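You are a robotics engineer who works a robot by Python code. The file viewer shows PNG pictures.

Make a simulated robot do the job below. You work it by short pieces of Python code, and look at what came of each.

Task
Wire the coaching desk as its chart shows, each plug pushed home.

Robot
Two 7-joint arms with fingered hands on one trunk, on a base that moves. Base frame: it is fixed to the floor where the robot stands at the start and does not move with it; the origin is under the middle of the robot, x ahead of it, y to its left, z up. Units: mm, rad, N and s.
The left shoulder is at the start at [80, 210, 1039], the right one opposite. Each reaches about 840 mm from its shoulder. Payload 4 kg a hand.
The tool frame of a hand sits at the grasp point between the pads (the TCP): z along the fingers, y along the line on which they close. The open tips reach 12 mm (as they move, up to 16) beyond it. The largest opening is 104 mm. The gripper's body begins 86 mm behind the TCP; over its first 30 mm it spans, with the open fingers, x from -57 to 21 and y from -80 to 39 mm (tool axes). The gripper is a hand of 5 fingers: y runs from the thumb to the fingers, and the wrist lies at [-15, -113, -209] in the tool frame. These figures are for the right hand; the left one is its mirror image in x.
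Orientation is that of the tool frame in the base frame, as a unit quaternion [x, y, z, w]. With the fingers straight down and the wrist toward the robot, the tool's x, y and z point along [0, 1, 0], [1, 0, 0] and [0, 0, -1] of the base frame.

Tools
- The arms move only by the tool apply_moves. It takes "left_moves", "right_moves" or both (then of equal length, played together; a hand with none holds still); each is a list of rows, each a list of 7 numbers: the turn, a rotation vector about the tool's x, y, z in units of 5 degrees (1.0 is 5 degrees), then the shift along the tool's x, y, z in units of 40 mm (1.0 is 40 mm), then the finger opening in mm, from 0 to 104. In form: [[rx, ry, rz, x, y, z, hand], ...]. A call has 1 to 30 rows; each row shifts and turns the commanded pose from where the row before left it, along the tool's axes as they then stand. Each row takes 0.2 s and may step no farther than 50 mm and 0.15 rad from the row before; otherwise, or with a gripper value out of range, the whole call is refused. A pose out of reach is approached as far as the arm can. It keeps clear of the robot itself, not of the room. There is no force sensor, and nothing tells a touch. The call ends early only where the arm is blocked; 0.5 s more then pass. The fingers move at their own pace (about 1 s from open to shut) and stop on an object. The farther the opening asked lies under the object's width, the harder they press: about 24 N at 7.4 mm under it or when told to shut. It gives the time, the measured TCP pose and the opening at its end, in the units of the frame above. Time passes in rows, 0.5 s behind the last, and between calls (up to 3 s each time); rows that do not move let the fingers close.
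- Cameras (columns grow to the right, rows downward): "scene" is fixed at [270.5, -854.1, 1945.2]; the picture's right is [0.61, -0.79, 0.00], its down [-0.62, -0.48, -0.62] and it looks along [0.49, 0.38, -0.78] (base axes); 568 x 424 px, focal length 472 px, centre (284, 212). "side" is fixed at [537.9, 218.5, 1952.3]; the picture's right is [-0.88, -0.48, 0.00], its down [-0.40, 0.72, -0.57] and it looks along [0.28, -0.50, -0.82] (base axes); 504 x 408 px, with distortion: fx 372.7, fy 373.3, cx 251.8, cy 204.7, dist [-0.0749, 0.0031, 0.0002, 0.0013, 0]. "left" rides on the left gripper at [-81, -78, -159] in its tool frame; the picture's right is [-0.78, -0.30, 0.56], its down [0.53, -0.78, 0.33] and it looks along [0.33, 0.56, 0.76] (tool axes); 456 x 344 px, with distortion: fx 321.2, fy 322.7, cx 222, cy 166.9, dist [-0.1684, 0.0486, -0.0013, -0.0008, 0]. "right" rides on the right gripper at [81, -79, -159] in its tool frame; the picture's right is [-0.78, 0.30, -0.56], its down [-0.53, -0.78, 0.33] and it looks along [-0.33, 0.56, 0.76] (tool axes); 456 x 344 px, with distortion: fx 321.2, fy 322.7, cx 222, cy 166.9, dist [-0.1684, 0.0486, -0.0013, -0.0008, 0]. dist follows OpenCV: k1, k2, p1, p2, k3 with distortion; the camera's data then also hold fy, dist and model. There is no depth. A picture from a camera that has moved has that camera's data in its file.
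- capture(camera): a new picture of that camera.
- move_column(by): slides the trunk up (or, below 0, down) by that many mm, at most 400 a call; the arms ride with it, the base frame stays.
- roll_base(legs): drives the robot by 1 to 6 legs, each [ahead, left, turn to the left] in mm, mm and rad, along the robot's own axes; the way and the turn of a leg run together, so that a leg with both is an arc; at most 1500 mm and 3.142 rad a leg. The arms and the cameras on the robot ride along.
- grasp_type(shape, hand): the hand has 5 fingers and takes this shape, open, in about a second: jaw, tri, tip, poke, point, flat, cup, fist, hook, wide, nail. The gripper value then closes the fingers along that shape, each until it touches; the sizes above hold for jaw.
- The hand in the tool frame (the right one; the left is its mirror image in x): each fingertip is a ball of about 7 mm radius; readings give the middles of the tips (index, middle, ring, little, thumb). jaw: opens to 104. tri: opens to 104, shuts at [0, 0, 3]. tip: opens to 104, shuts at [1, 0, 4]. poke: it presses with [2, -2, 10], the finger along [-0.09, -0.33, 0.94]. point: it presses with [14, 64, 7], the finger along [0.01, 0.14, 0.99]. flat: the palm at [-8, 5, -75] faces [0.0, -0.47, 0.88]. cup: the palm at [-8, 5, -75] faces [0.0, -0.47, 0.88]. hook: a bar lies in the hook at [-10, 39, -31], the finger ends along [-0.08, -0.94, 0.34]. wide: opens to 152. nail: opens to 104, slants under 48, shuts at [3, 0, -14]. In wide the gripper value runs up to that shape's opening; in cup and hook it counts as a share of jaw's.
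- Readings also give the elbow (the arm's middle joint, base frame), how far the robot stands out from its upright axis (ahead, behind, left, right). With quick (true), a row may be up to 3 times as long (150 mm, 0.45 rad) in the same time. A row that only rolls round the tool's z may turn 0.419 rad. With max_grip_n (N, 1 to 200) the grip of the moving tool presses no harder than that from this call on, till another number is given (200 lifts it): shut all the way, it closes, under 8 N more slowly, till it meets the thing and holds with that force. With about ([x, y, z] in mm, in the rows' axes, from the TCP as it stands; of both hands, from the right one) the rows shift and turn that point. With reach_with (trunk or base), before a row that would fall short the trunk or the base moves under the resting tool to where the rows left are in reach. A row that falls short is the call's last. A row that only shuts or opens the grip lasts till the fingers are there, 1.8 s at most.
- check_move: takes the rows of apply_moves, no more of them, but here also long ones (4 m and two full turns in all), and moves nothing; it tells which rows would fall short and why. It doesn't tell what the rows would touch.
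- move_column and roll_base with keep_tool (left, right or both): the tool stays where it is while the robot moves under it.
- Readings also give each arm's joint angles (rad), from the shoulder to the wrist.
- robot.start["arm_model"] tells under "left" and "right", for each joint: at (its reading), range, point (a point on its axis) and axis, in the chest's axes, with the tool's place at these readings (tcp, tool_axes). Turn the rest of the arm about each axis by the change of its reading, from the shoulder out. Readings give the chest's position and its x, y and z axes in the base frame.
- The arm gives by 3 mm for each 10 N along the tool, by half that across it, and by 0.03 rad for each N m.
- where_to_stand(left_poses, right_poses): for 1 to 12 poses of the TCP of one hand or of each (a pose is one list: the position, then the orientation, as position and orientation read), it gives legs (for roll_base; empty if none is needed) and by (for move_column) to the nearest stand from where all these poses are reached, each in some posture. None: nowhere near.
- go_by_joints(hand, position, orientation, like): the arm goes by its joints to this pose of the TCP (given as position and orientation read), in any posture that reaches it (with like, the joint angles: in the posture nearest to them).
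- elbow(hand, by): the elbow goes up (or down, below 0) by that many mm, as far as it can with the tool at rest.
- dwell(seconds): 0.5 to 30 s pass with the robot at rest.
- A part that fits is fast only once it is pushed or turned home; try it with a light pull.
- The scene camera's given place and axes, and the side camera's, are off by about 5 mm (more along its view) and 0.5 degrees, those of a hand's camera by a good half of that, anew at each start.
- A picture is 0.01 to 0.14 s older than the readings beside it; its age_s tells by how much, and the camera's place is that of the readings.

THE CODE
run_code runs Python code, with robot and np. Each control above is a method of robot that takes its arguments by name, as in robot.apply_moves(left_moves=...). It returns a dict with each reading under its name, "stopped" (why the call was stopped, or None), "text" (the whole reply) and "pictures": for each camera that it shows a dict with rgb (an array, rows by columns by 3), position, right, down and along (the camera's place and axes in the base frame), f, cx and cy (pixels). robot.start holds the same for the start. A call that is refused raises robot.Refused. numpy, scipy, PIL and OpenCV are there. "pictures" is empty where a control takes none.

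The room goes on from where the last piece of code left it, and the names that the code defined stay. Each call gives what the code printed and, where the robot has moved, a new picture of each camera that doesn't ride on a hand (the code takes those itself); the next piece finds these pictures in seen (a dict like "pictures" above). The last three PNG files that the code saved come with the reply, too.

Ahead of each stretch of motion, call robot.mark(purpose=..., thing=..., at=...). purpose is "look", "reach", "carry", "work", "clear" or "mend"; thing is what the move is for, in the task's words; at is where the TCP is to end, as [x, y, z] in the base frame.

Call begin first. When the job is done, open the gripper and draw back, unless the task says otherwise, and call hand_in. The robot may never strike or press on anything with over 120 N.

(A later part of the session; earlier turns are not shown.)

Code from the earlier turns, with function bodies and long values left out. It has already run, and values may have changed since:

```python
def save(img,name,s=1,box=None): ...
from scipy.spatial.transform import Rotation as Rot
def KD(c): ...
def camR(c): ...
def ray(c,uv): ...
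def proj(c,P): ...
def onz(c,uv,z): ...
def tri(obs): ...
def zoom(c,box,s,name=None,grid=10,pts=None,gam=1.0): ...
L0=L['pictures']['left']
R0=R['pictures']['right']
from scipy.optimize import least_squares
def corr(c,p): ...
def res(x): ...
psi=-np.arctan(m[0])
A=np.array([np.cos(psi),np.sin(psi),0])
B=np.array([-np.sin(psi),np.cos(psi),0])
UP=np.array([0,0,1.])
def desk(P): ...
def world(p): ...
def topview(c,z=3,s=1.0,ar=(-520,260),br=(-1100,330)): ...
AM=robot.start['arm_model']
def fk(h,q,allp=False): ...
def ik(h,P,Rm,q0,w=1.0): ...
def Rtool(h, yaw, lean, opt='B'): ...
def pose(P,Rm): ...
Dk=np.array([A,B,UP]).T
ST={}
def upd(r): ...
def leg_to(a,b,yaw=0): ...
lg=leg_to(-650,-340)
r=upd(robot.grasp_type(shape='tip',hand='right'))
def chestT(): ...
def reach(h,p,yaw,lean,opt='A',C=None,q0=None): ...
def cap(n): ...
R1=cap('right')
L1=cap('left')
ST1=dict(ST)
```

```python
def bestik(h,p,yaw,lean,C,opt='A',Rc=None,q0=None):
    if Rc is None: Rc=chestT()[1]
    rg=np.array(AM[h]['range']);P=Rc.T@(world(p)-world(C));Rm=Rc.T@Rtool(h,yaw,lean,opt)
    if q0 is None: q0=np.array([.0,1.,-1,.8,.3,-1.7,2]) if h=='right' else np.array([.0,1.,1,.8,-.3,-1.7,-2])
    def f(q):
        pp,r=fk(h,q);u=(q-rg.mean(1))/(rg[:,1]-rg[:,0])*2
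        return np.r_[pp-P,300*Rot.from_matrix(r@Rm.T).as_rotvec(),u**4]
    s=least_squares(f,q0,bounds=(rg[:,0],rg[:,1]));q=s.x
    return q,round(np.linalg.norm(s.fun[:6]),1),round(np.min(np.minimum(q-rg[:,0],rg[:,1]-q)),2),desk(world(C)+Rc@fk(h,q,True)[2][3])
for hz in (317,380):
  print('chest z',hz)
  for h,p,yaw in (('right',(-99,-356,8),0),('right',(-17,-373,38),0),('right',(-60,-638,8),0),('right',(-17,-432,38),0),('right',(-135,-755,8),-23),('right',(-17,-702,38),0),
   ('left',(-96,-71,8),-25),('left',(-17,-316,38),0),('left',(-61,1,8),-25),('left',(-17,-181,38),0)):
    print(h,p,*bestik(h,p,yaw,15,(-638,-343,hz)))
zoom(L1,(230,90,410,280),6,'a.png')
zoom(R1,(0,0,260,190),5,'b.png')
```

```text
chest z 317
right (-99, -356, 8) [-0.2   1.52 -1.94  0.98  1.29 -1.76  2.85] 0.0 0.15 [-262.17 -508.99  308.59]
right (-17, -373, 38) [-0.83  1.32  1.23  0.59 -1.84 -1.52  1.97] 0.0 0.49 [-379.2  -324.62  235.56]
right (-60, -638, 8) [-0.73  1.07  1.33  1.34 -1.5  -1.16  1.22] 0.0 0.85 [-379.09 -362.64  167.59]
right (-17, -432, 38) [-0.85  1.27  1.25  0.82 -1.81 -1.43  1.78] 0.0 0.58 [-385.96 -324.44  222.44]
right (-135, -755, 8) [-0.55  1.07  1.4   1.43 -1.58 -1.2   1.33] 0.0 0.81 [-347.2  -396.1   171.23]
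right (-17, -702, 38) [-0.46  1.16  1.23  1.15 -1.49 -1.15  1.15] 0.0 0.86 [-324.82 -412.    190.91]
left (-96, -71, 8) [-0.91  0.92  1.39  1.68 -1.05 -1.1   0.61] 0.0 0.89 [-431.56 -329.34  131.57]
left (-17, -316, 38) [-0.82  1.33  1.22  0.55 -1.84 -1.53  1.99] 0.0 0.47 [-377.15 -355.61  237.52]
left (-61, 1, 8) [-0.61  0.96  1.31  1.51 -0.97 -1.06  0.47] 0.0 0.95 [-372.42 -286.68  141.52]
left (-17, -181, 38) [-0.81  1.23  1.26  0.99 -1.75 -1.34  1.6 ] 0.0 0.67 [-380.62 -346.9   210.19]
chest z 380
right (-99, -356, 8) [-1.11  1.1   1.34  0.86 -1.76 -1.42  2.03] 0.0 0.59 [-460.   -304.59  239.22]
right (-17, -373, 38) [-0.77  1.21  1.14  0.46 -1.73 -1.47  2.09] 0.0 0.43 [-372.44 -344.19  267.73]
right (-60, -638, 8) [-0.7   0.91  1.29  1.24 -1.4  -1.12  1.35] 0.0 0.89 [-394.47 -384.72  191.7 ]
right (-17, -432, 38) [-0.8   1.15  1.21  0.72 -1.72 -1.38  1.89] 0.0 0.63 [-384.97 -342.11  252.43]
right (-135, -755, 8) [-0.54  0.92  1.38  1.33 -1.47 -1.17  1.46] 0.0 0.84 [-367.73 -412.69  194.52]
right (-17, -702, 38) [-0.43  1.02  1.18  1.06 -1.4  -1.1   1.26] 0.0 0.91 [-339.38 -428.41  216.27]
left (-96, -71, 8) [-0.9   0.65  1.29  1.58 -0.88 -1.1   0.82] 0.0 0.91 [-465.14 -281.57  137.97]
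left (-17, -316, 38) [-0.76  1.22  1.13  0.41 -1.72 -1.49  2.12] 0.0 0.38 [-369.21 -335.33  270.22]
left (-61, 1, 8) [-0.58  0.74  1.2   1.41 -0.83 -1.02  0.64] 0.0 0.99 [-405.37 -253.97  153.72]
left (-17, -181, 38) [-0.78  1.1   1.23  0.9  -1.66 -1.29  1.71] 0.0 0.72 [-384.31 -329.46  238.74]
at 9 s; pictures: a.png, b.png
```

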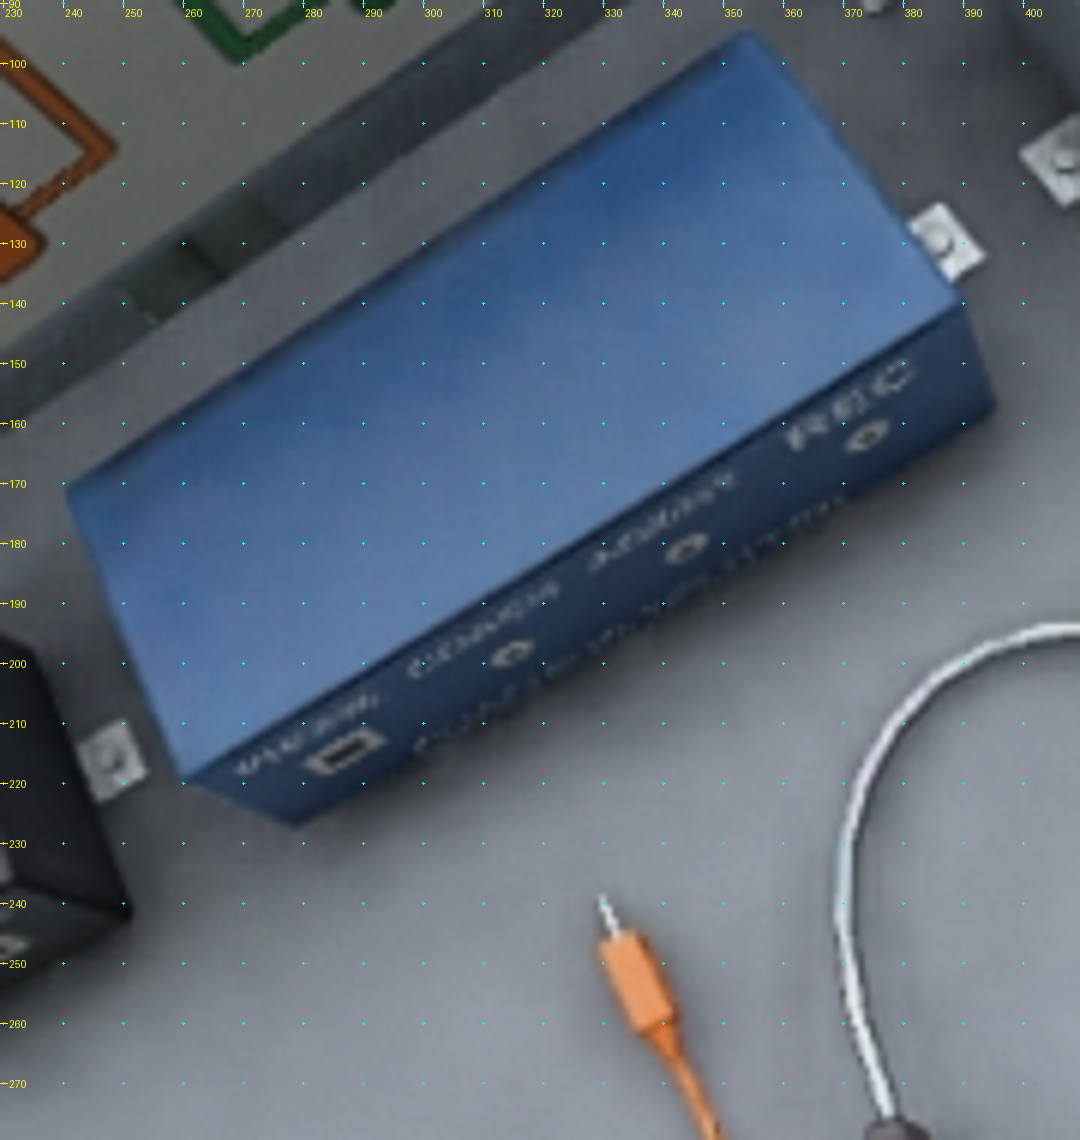

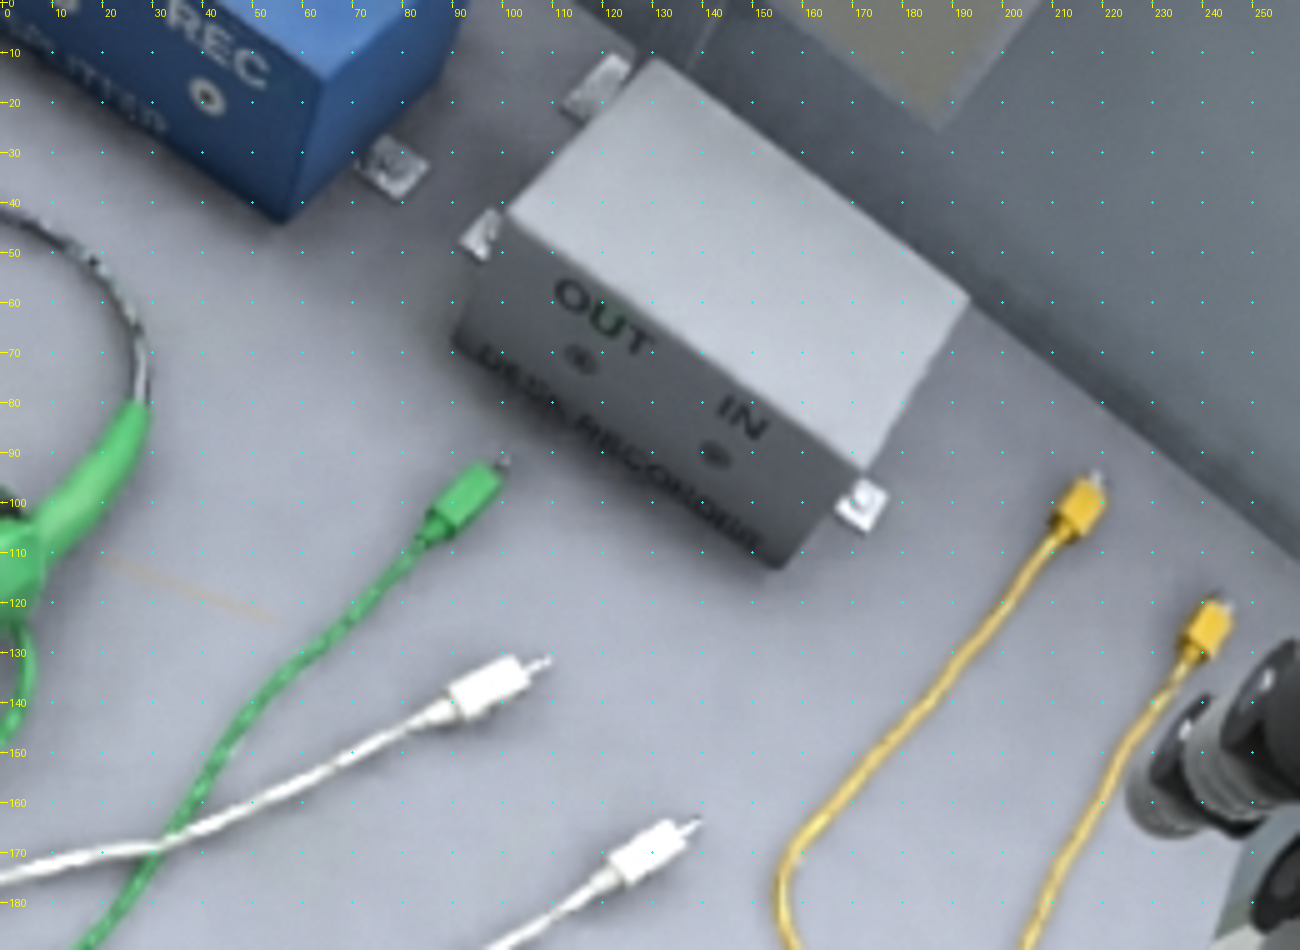

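```python
from scipy.interpolate import CubicSpline, PchipInterpolator
from scipy.spatial.transform import Slerp, RotationSpline
def meas(h): return np.array(ST[h+'_position'],float),Rot.from_quat(ST[h+'_orientation']).as_matrix()
OPEN={'left':104.,'right':104.}
def path(P0_,R0_,wps,n=None,vmax=42,wmax=.13,ease=True,nmin=1):
    # wps: list of (P,R); smooth curve through them -> list of poses
    Ps=np.array([P0_]+[w[0] for w in wps]);Rs=Rot.from_matrix(np.array([R0_]+[w[1] for w in wps]))
    seg=np.maximum(np.linalg.norm(np.diff(Ps,axis=0),axis=1)/vmax,(Rs[:-1].inv()*Rs[1:]).magnitude()/wmax)+1e-6
    t=np.r_[0,np.cumsum(seg)]
    Dk=np.array([A,B,UP]).T
    f=PchipInterpolator(t,Ps@Dk) if len(t)>2 else (lambda s:(Ps[0]+np.outer(s/t[-1],Ps[1]-Ps[0]))@Dk)
    sl=Slerp(t,Rs)
    ss=np.linspace(0,t[-1],400);PP=f(ss)@Dk.T;RR=sl(np.clip(ss,0,t[-1]))
    c=np.r_[0,np.cumsum(np.maximum(np.linalg.norm(np.diff(PP,axis=0),axis=1)/vmax,(RR[:-1].inv()*RR[1:]).magnitude()/wmax)+1e-9)]
    if n is None: n=max(nmin,int(np.ceil(c[-1]-1e-3))+(2 if ease and c[-1]>1.5 else 0))
    w=np.ones(n)
    if ease and n>=4: w[0]=w[-1]=.35;w[1]=w[-2]=.75
    u=np.cumsum(w)/w.sum();s=np.clip(np.interp(u*c[-1],c,ss),0,t[-1])
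    return list(zip(f(s)@Dk.T,sl(s).as_matrix()))
def torows(P,Rm,poses,op):
    rows=[];op=np.broadcast_to(op,len(poses))
    for (p,r),o in zip(poses,op):
        rows.append([float(v) for v in np.r_[Rot.from_matrix(Rm.T@r).as_rotvec()/np.radians(5),Rm.T@(p-P)/40,o]]);P,Rm=p,r
    return rows
CMD={}
def plan(spec,frm='meas',**kw):
    # spec: {hand:(wps,opening)}
    st={h:(meas(h) if frm=='meas' else CMD[h]) for h in spec}
    n=kw.pop('n',None) or max(len(path(*st[h],spec[h][0],**kw)) for h in spec)
    out={}
    for h,(wps,op) in spec.items():
        ps=path(*st[h],wps,n=n,**kw)
        o=OPEN[h] if op is None else op
        out[h+'_moves']=torows(*st[h],ps,o)
    return out
def show(h):
    P,Rm=meas(h);Dk=np.array([A,B,UP]).T
    s=f"{h}: desk {desk(P)} open {ST[h+'_opening']}"
    if h in CMD: s+=f" err {(P-CMD[h][0])@Dk} rot {np.degrees(Rot.from_matrix(Rm@CMD[h][1].T).as_rotvec()@Dk)}"
    print(s,'q',ST[h+'_joint angles'],'elbow',desk(ST[h+'_elbow']).round())
def go(spec,frm='meas',extra={},**kw):
    mv=plan(spec,frm,**kw)
    r=upd(robot.apply_moves(**mv,**extra))
    for h,(wps,op) in spec.items():
        CMD[h]=(np.array(wps[-1][0]),np.array(wps[-1][1]))
        if op is not None: OPEN[h]=float(np.ravel(op)[-1])
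        show(h)
    if r['stopped']: print('STOPPED',r['stopped'],r['text'][:400])
    return r
def W(h,p,yaw=0,lean=15): return (world(p),Rtool(h,yaw,lean,'A'))
def mark(purpose,thing,p): robot.mark(purpose=purpose,thing=thing,at=[float(v) for v in world(p)])
print(desk(meas('right')[0]),desk(meas('left')[0]))
specR=([W('right',(-200,-520,200),35,10),W('right',(-125,-356,70),0)],34)
specL=([W('left',(-170,-100,370),-65,8),W('left',(-170,150,250),-40)],104)
mv=plan({'right':specR,'left':specL});print(len(mv['right_moves']))
print(robot.check_move(**mv)['text'])
mv2=plan({'right':([W('right',(-200,-520,200),35,10),W('right',(-125,-356,70),0),W('right',(-99,-356,8),0),W('right',(-60,-365,45),0),W('right',(-12,-373,38),0)],34),'left':specL},n=30)
print(robot.check_move(**mv2)['text'])
```

```text
[-307.87 -773.93  344.35] [-136.51 -382.65  411.55]
16
left hand would fall short: row 2 (row 2: the arm would meet the robot's body; short by 7.0 mm and 0.017 rad; another posture of the arm reaches the last pose; with reach_with the robot looks for a place from which the rows are in reach)
left fingertips at the last pose, as now bent (base frame): [[976.0, 204.0, 1100.0], [966.0, 217.0, 1094.0], [955.0, 230.0, 1094.0], [939.0, 242.0, 1108.0], [887.0, 128.0, 1099.0]]
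right fingertips at the last pose, as now bent (base frame): [[914.0, -396.0, 920.0], [899.0, -332.0, 964.0], [882.0, -326.0, 968.0], [869.0, -325.0, 972.0], [927.0, -279.0, 919.0]]
right hand would fall short: row 16, 17, 18, 19, 20, 21 (row 16: the arm would meet the other arm; short by 4.0 mm and 0.017 rad; another posture of the arm reaches the last pose; with reach_with the robot looks for a place from which the rows are in reach)
left fingertips at the last pose, as now bent (base frame): [[976.0, 204.0, 1100.0], [966.0, 216.0, 1095.0], [955.0, 230.0, 1094.0], [939.0, 242.0, 1109.0], [888.0, 128.0, 1099.0]]
right fingertips at the last pose, as now bent (base frame): [[1024.0, -426.0, 887.0], [1010.0, -362.0, 932.0], [993.0, -356.0, 936.0], [979.0, -355.0, 940.0], [1037.0, -309.0, 887.0]]
at 11 s; pictures: scene, side
```

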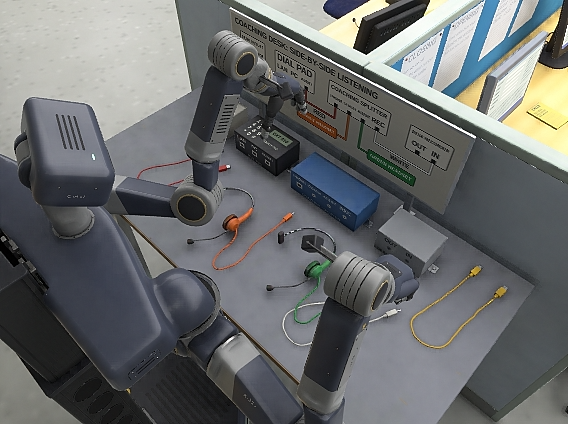

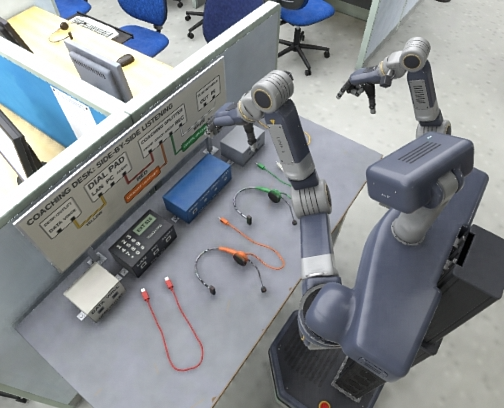

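```python
def chk(mv,more=None,h='right',last=None):
    mv={k:list(v) for k,v in mv.items()}
    if more:
        rows=torows(*last,more,34)
        for k in mv: mv[k]+= rows if k.startswith(h) else [[0]*6+[mv[k][-1][6]]]*len(rows)
    t=robot.check_move(**mv)['text']
    print('\n'.join(l for l in t.split('\n') if 'fingertips' not in l))
more=[W('right',(-99,-356,8),0),W('right',(-60,-365,45),0),W('right',(-12,-373,38),0)]
for wl in ([W('left',(-130,-150,330),-85,3),W('left',(-150,150,230),-55)],
           [W('left',(-120,-150,360),-90,0),W('left',(-130,150,230),-50)],
           [W('left',(-110,-250,350),-90,0),W('left',(-130,120,230),-60)]):
    mv=plan({'right':specR,'left':(wl,104)});print(len(mv['right_moves']))
    chk(mv,more,'right',specR[0][-1])
```

```text
16
every row is in reach
16
every row is in reach
15
every row is in reach
at 14 s; pictures: scene, side
```

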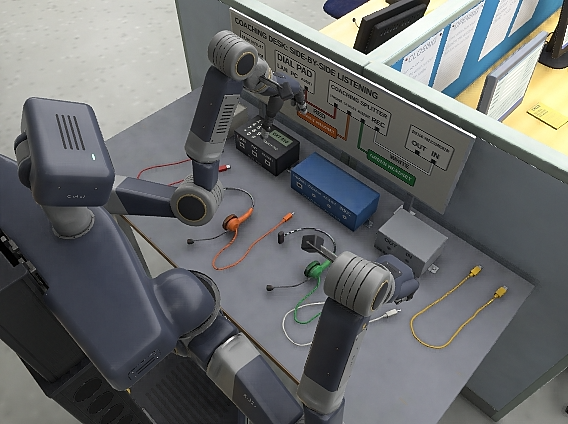

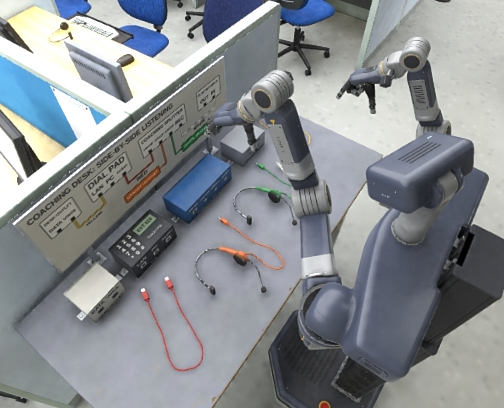

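```python
VIEW={}
def snap(name,h):
    c=cap(h);c=dict(c);c['hand']=h;c['tcp']=meas(h);c['tips']=np.array(ST[h+'_fingertips']);VIEW[name]=c;return c
for nm,c,h,s in (('L0',L0,'left',robot.start),('R0',R0,'right',robot.start),('L1',L1,'left',ST1),('R1',R1,'right',ST1)):
    c=dict(c);c['hand']=h;c['tcp']=(np.array(s[h+'_position']),Rot.from_quat(s[h+'_orientation']).as_matrix());c['tips']=np.array(s[h+'_fingertips']);VIEW[nm]=c
    P,Rm=c['tcp'];print(nm,Rm.T@(c['position']-P),(Rm.T@camR(c)).T.ravel())
mark('reach','orange headset plug',(-125,-356,70))
r=go({'right':([W('right',(-215,-510,170),40,12)],60),'left':([W('left',(-130,-150,330),-85,3)],104)})
snap('R2','right');snap('L2','left')
if not r['stopped']:
    r=go({'right':([W('right',(-125,-356,70),0)],34),'left':([W('left',(-150,150,230),-55)],104)})
    snap('R3','right');snap('L3','left')
print(ST['right_fingertips'])
save(np.hstack([VIEW['L2']['rgb'],VIEW['R2']['rgb']]),'a.png',2)
save(np.hstack([VIEW['L3']['rgb'],VIEW['R3']['rgb']]),'b.png',2)
```

```text
L0 [ -80.97  -78.53 -159.5 ] [-0.78 -0.3   0.56  0.53 -0.78  0.33  0.33  0.56  0.76]
R0 [  83.12  -77.92 -158.07] [-0.78  0.3  -0.56 -0.53 -0.78  0.33 -0.33  0.56  0.76]
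L1 [ -81.21  -76.99 -159.77] [-0.78 -0.3   0.56  0.54 -0.78  0.33  0.33  0.56  0.76]
R1 [  82.42  -78.58 -159.75] [-0.78  0.3  -0.56 -0.53 -0.78  0.33 -0.34  0.56  0.76]
right: desk [-215.4  -505.89  169.95] open 59.2 err [-0.4   4.11 -0.05] rot [-0.   -0.36  0.02] q [0.714, 1.805, -1.431, 2.154, 1.225, -1.855, 2.314] elbow [-353. -759.  381.]
left: desk [-132.21 -150.33  330.85] open 103.7 err [-2.21 -0.33  0.85] rot [ 0.1  -0.19 -0.07] q [-0.801, 1.785, 0.902, 1.635, -1.34, -1.773, -0.679] elbow [-365. -356.  368.]
right: desk [-193.58 -471.55  147.05] open 31.3 err [ -68.58 -115.55   77.05] rot [-0.72  2.26 30.3 ] q [0.469, 1.836, -1.625, 1.984, 1.258, -1.845, 2.573] elbow [-310. -698.  400.]
left: desk [-131.31  -73.86  302.85] open 103.7 err [  18.69 -223.86   72.85] rot [  8.47   2.92 -22.47] q [-0.627, 1.775, 1.016, 1.705, -1.276, -1.726, -0.761] elbow [-329. -319.  370.]
[[-0.4, 23.0, 4.0], [-8.9, -4.4, -46.0], [-24.9, -6.7, -56.1], [-36.6, -8.3, -61.6], [0.3, -23.7, 2.7]]
at 19 s; pictures: scene, side, a.png, b.png
```

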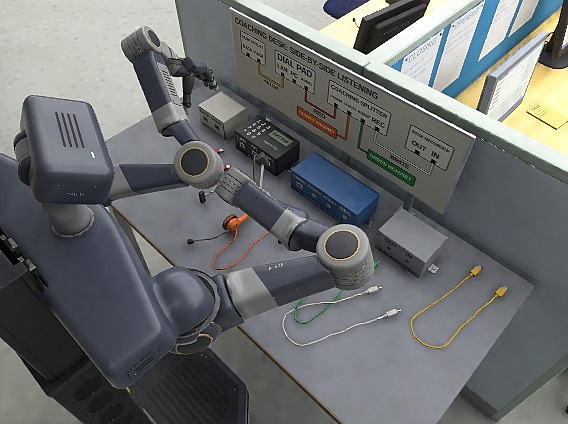

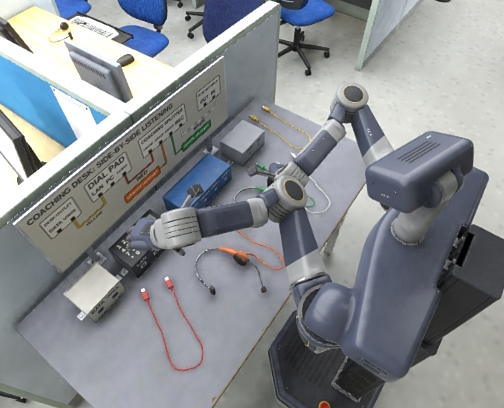

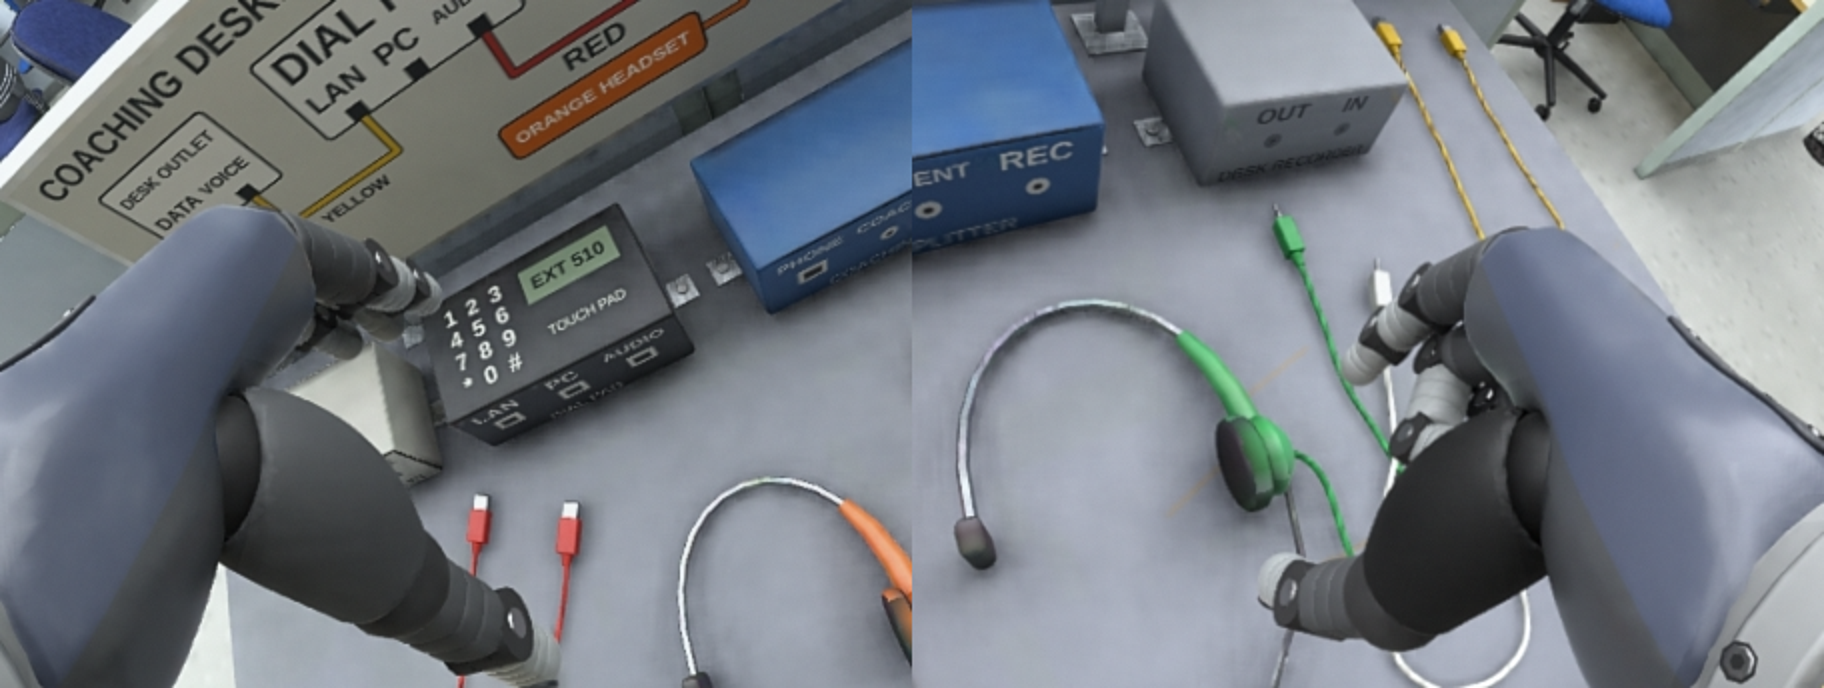

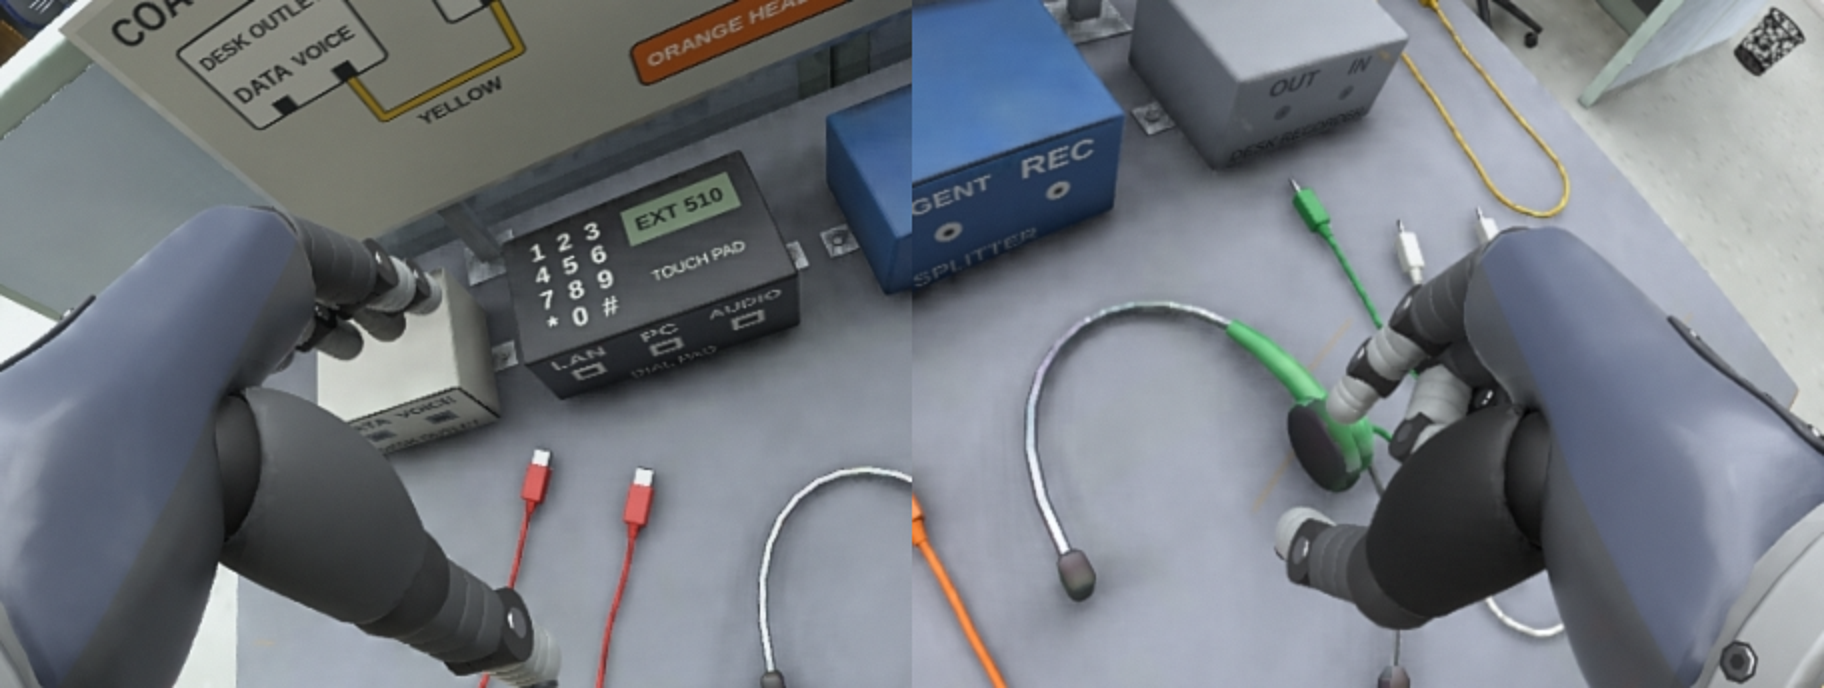

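```python
print(r['text'])
for nm in ('L2','L3','R2','R3'):
    c=VIEW[nm];P,Rm=c['tcp'];print(nm,c['position'],Rm.T@(c['position']-P),np.round((Rm.T@camR(c)).T.ravel()*1000))
for i in range(3):
    rr=robot.capture(camera='right');c=rr['pictures']['right'];print(c['position'],c['right']*1000,c['along']*1000,c['age_s'],rr['text'])
```

```text
time_s: 19.0
left_position: [943.8, -58.8, 1153.3]
left_orientation: [0.668, 0.742, -0.031, 0.044]
left_opening: 103.7
left_shape: jaw
left_fingertips: [[-5.3, 57.9, 2.7], [10.5, 58.4, 4.6], [28.2, 59.2, 0.3], [43.1, 57.1, -19.0], [-0.1, -59.2, 2.1]]
left_joint angles: [-0.627, 1.775, 1.016, 1.705, -1.276, -1.726, -0.761]
left_elbow: [720.5, -280.6, 1220.7]
right_position: [837.7, -447.1, 997.5]
right_orientation: [0.972, 0.206, 0.108, -0.022]
right_opening: 31.3
right_shape: tip
right_fingertips: [[-0.4, 23.0, 4.0], [-8.9, -4.4, -46.0], [-24.9, -6.7, -56.1], [-36.6, -8.3, -61.6], [0.3, -23.7, 2.7]]
right_joint angles: [0.469, 1.836, -1.625, 1.984, 1.258, -1.845, 2.573]
right_elbow: [696.8, -659.4, 1250.9]
right hand out of reach, approached as far as the arm can: row 3 (row 3: the arm would meet the other arm; short by 3.0 mm and 0.017 rad)
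left joints allow a turn about the tool's z of: [0.698, 0.0]
right joints allow a turn about the tool's z of: [0.0, -0.175]
trunk travel left (down, up): [-542.0, 298.0]
robot x, y, heading: [411.5, -270.5, -0.108]
stands out: [581.0, 270.0, 340.0, 425.0]
chest position: [410.4, -269.4, 1168.3]
chest axes: [[0.9939, -0.1104, -0.0025], [0.1104, 0.9939, 0.0011], [0.0024, -0.0014, 1.0]]
L2 [ 852.9 -206.5 1343.7] [ -82.02  -79.09 -158.71] [-775. -296.  558.  536. -776.  333.  335.  557.  760.]
L3 [ 870.  -131.3 1318.9] [ -81.74  -78.9  -158.8 ] [-778. -295.  554.  532. -778.  333.  333.  554.  763.]
R2 [ 807.8 -388.1 1193.3] [  82.35  -77.24 -159.35] [-775.  296. -558. -535. -778.  330. -336.  554.  761.]
R3 [ 845.5 -356.3 1169.9] [  80.69  -79.54 -158.71] [-776.  298. -556. -537. -775.  334. -332.  558.  761.]
[ 845.5 -356.3 1169.9] [-683.  -627.9  373.1] [  83.4 -574.5 -814.2] 0.055 taken
[ 845.5 -356.3 1169.9] [-683.  -627.9  373.1] [  83.4 -574.5 -814.2] 0.055 taken
[ 845.5 -356.3 1169.9] [-683.  -627.9  373.1] [  83.4 -574.5 -814.2] 0.055 taken
at 19 s; pictures: none, as the robot has not moved
```

```python
def delay(mv,h,k):
    mv={a:list(b) for a,b in mv.items()}
    for a in mv:
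        if a.startswith(h): mv[a]=[[0]*6+[mv[a][0][6]]]*k+mv[a]
        else: mv[a]=mv[a]+[[0]*6+[mv[a][-1][6]]]*k
    return mv
sR=([W('right',(-125,-356,70),0)],34)
for wl in ([W('left',(-150,150,230),-55)],[W('left',(-150,230,200),-65)]):
  for k in (0,2,3):
    mv=delay(plan({'right':sR,'left':(wl,104)}),'right',k);print(k,len(mv['right_moves']))
    chk(mv,more,'right',sR[0][-1])
```

```text
0 8
every row is in reach
2 10
every row is in reach
3 11
every row is in reach
0 10
every row is in reach
2 12
every row is in reach
3 13
every row is in reach
at 19 s; pictures: scene, side
```

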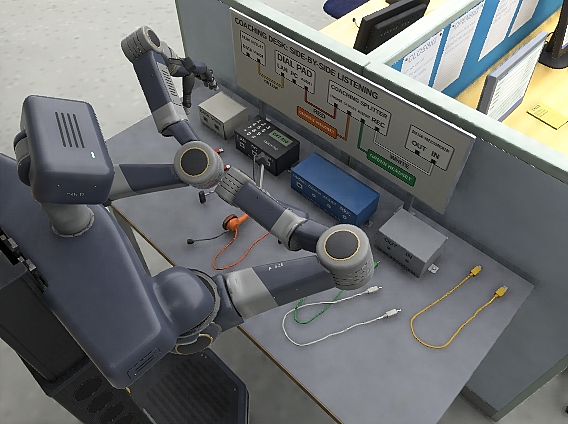

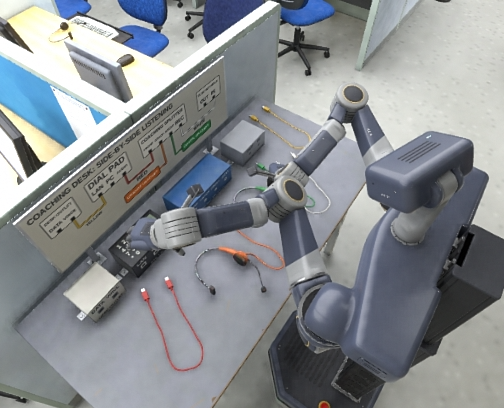

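```python
def run(mv,ends,extra={}):
    r=upd(robot.apply_moves(**mv,**extra))
    for h,e in ends.items():
        CMD[h]=e;OPEN[h]=mv[h+'_moves'][-1][6];show(h)
    for l in r['text'].split('\n'):
        if 'reach' in l or 'short' in l or 'block' in l or 'stop' in l: print('!!',l)
    if r['stopped']: print('STOPPED',r['stopped'])
    return r
def go(spec,frm='meas',extra={},**kw):
    return run(plan(spec,frm,**kw),{h:(np.array(s[0][-1][0]),np.array(s[0][-1][1])) for h,s in spec.items()},extra)
wl=[W('left',(-170,220,200),-65)]
mv=delay(plan({'right':sR,'left':(wl,104)}),'right',3)
r=run(mv,{'right':sR[0][-1],'left':wl[-1]})
snap('R4','right');snap('L4','left')
save(np.hstack([VIEW['L4']['rgb'],VIEW['R4']['rgb']]),'a.png',2)
```

```text
right: desk [-125.26 -357.24   70.35] open 33.4 err [-0.26 -1.24  0.35] rot [-0.17  0.03 -0.23] q [-0.145, 1.655, -1.892, 1.173, 1.377, -1.88, 2.93] elbow [-263. -525.  352.]
left: desk [-174.8   223.15  202.15] open 103.7 err [-4.8   3.15  2.15] rot [0.06 0.11 0.18] q [0.302, 1.738, 1.484, 1.312, -1.021, -1.635, -1.037] elbow [-273.  -61.  365.]
at 22 s; pictures: scene, side, a.png
```

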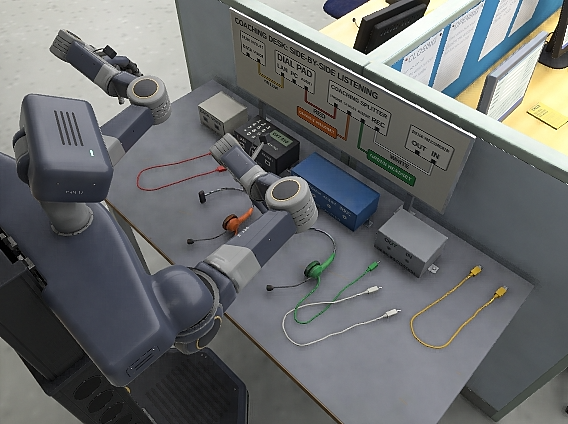

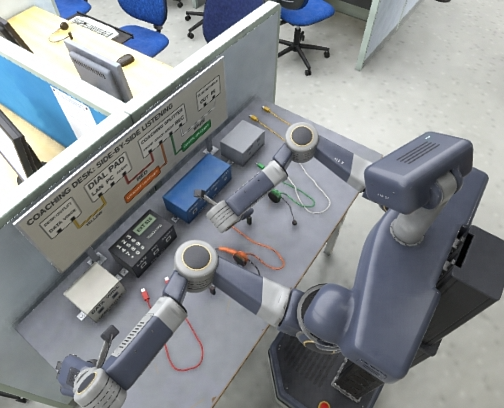

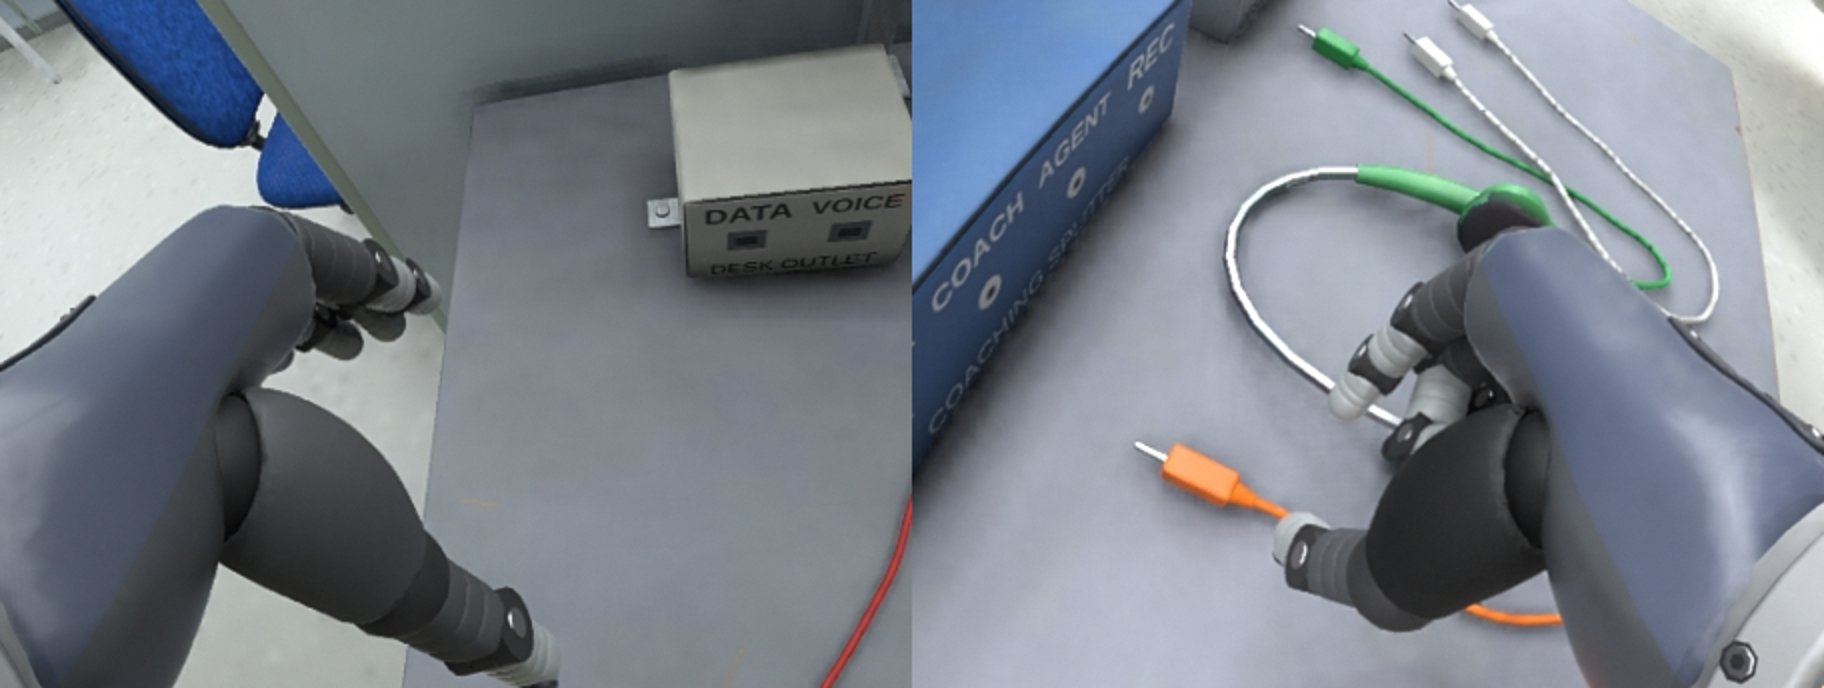

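```python
zoom(VIEW['R2'],(0,0,290,160),5,'a.png',gam=.8)
zoom(VIEW['R3'],(0,0,290,160),5,'b.png',gam=.8)
zoom(VIEW['R4'],(0,0,300,290),4,'c.png',gam=.9)
```

```text
at 22 s; pictures: a.png, b.png, c.png
```

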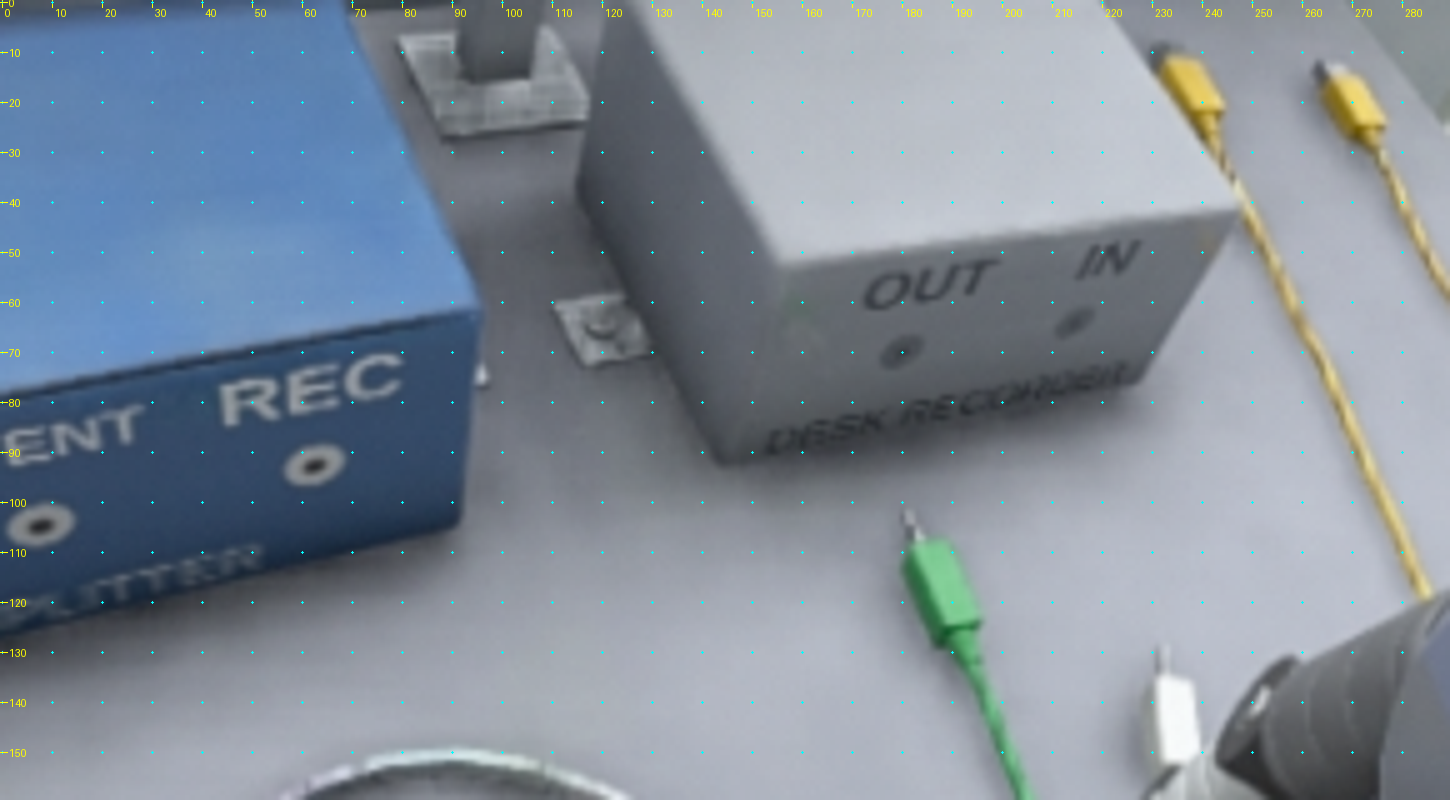

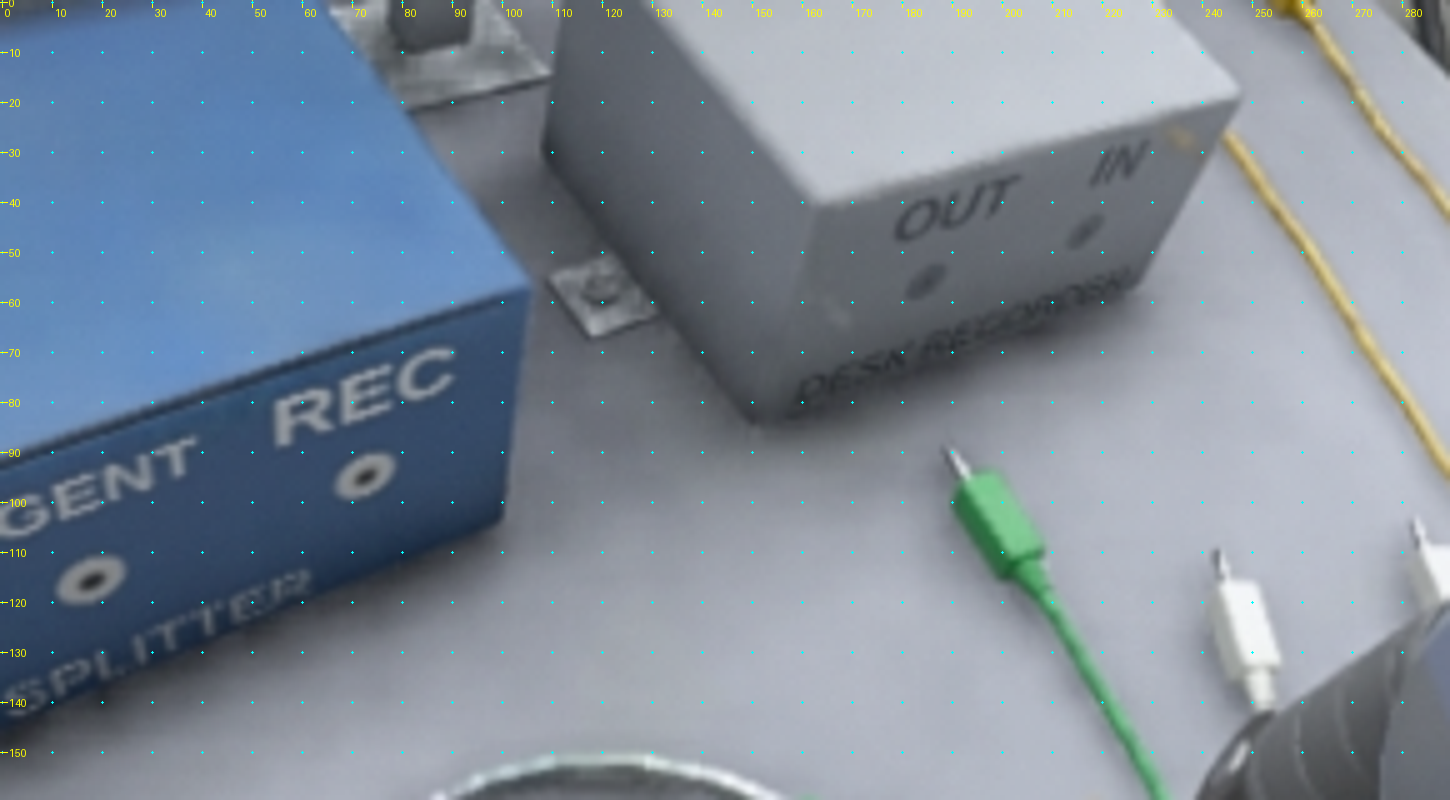

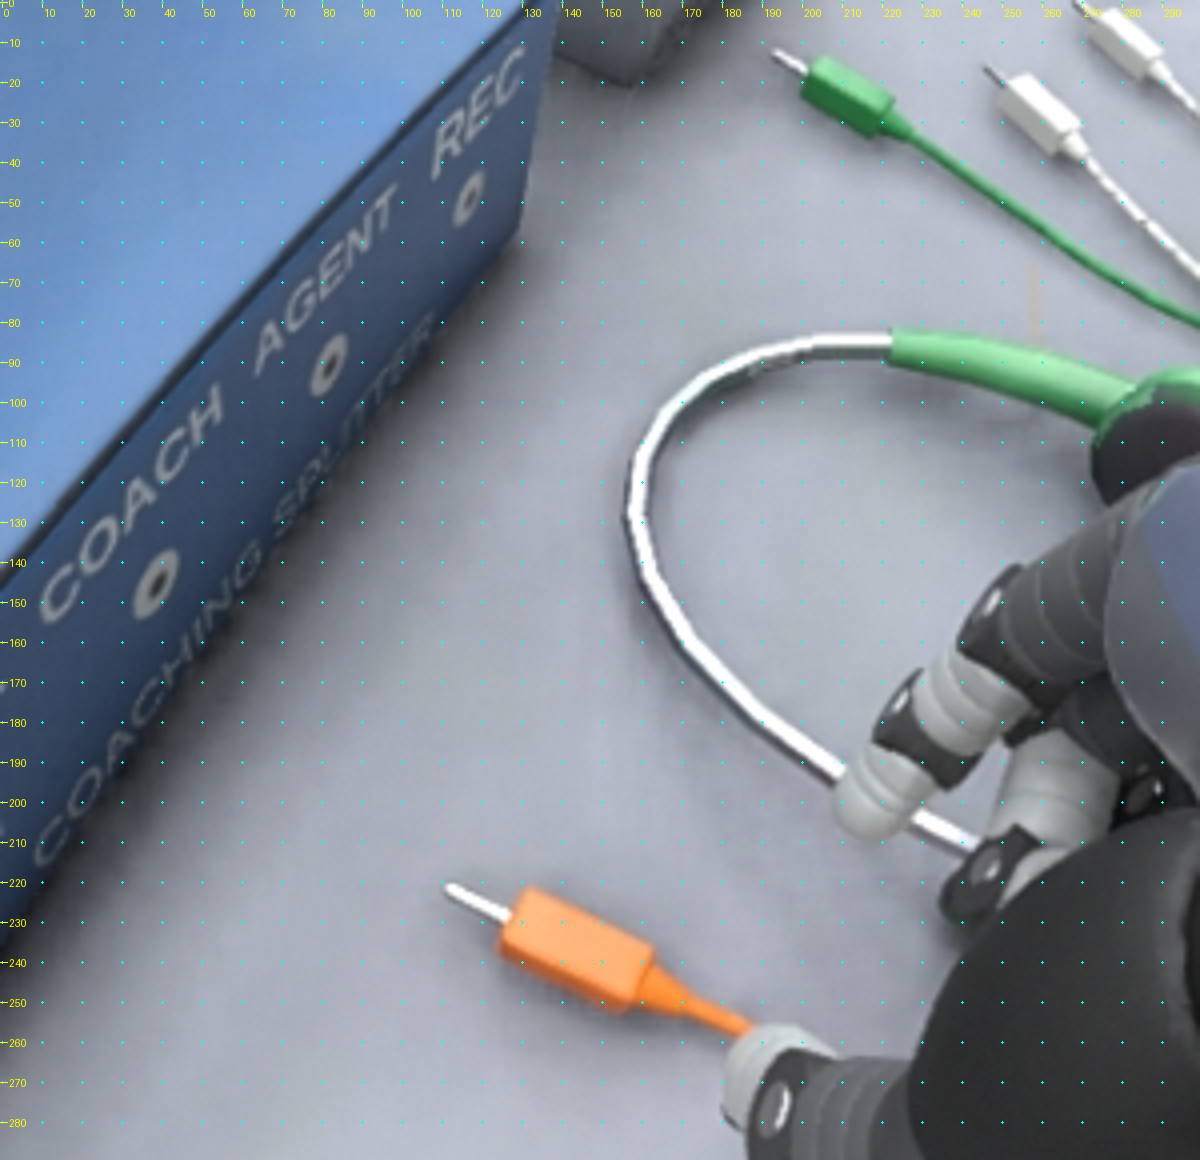

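```python
zoom(VIEW['L2'],(190,60,456,290),5,'a.png',gam=.7)
zoom(VIEW['L3'],(170,50,456,280),5,'b.png',gam=.7)
zoom(VIEW['L4'],(310,10,456,150),8,'c.png',gam=.7)
```

```text
at 22 s; pictures: a.png, b.png, c.png
```

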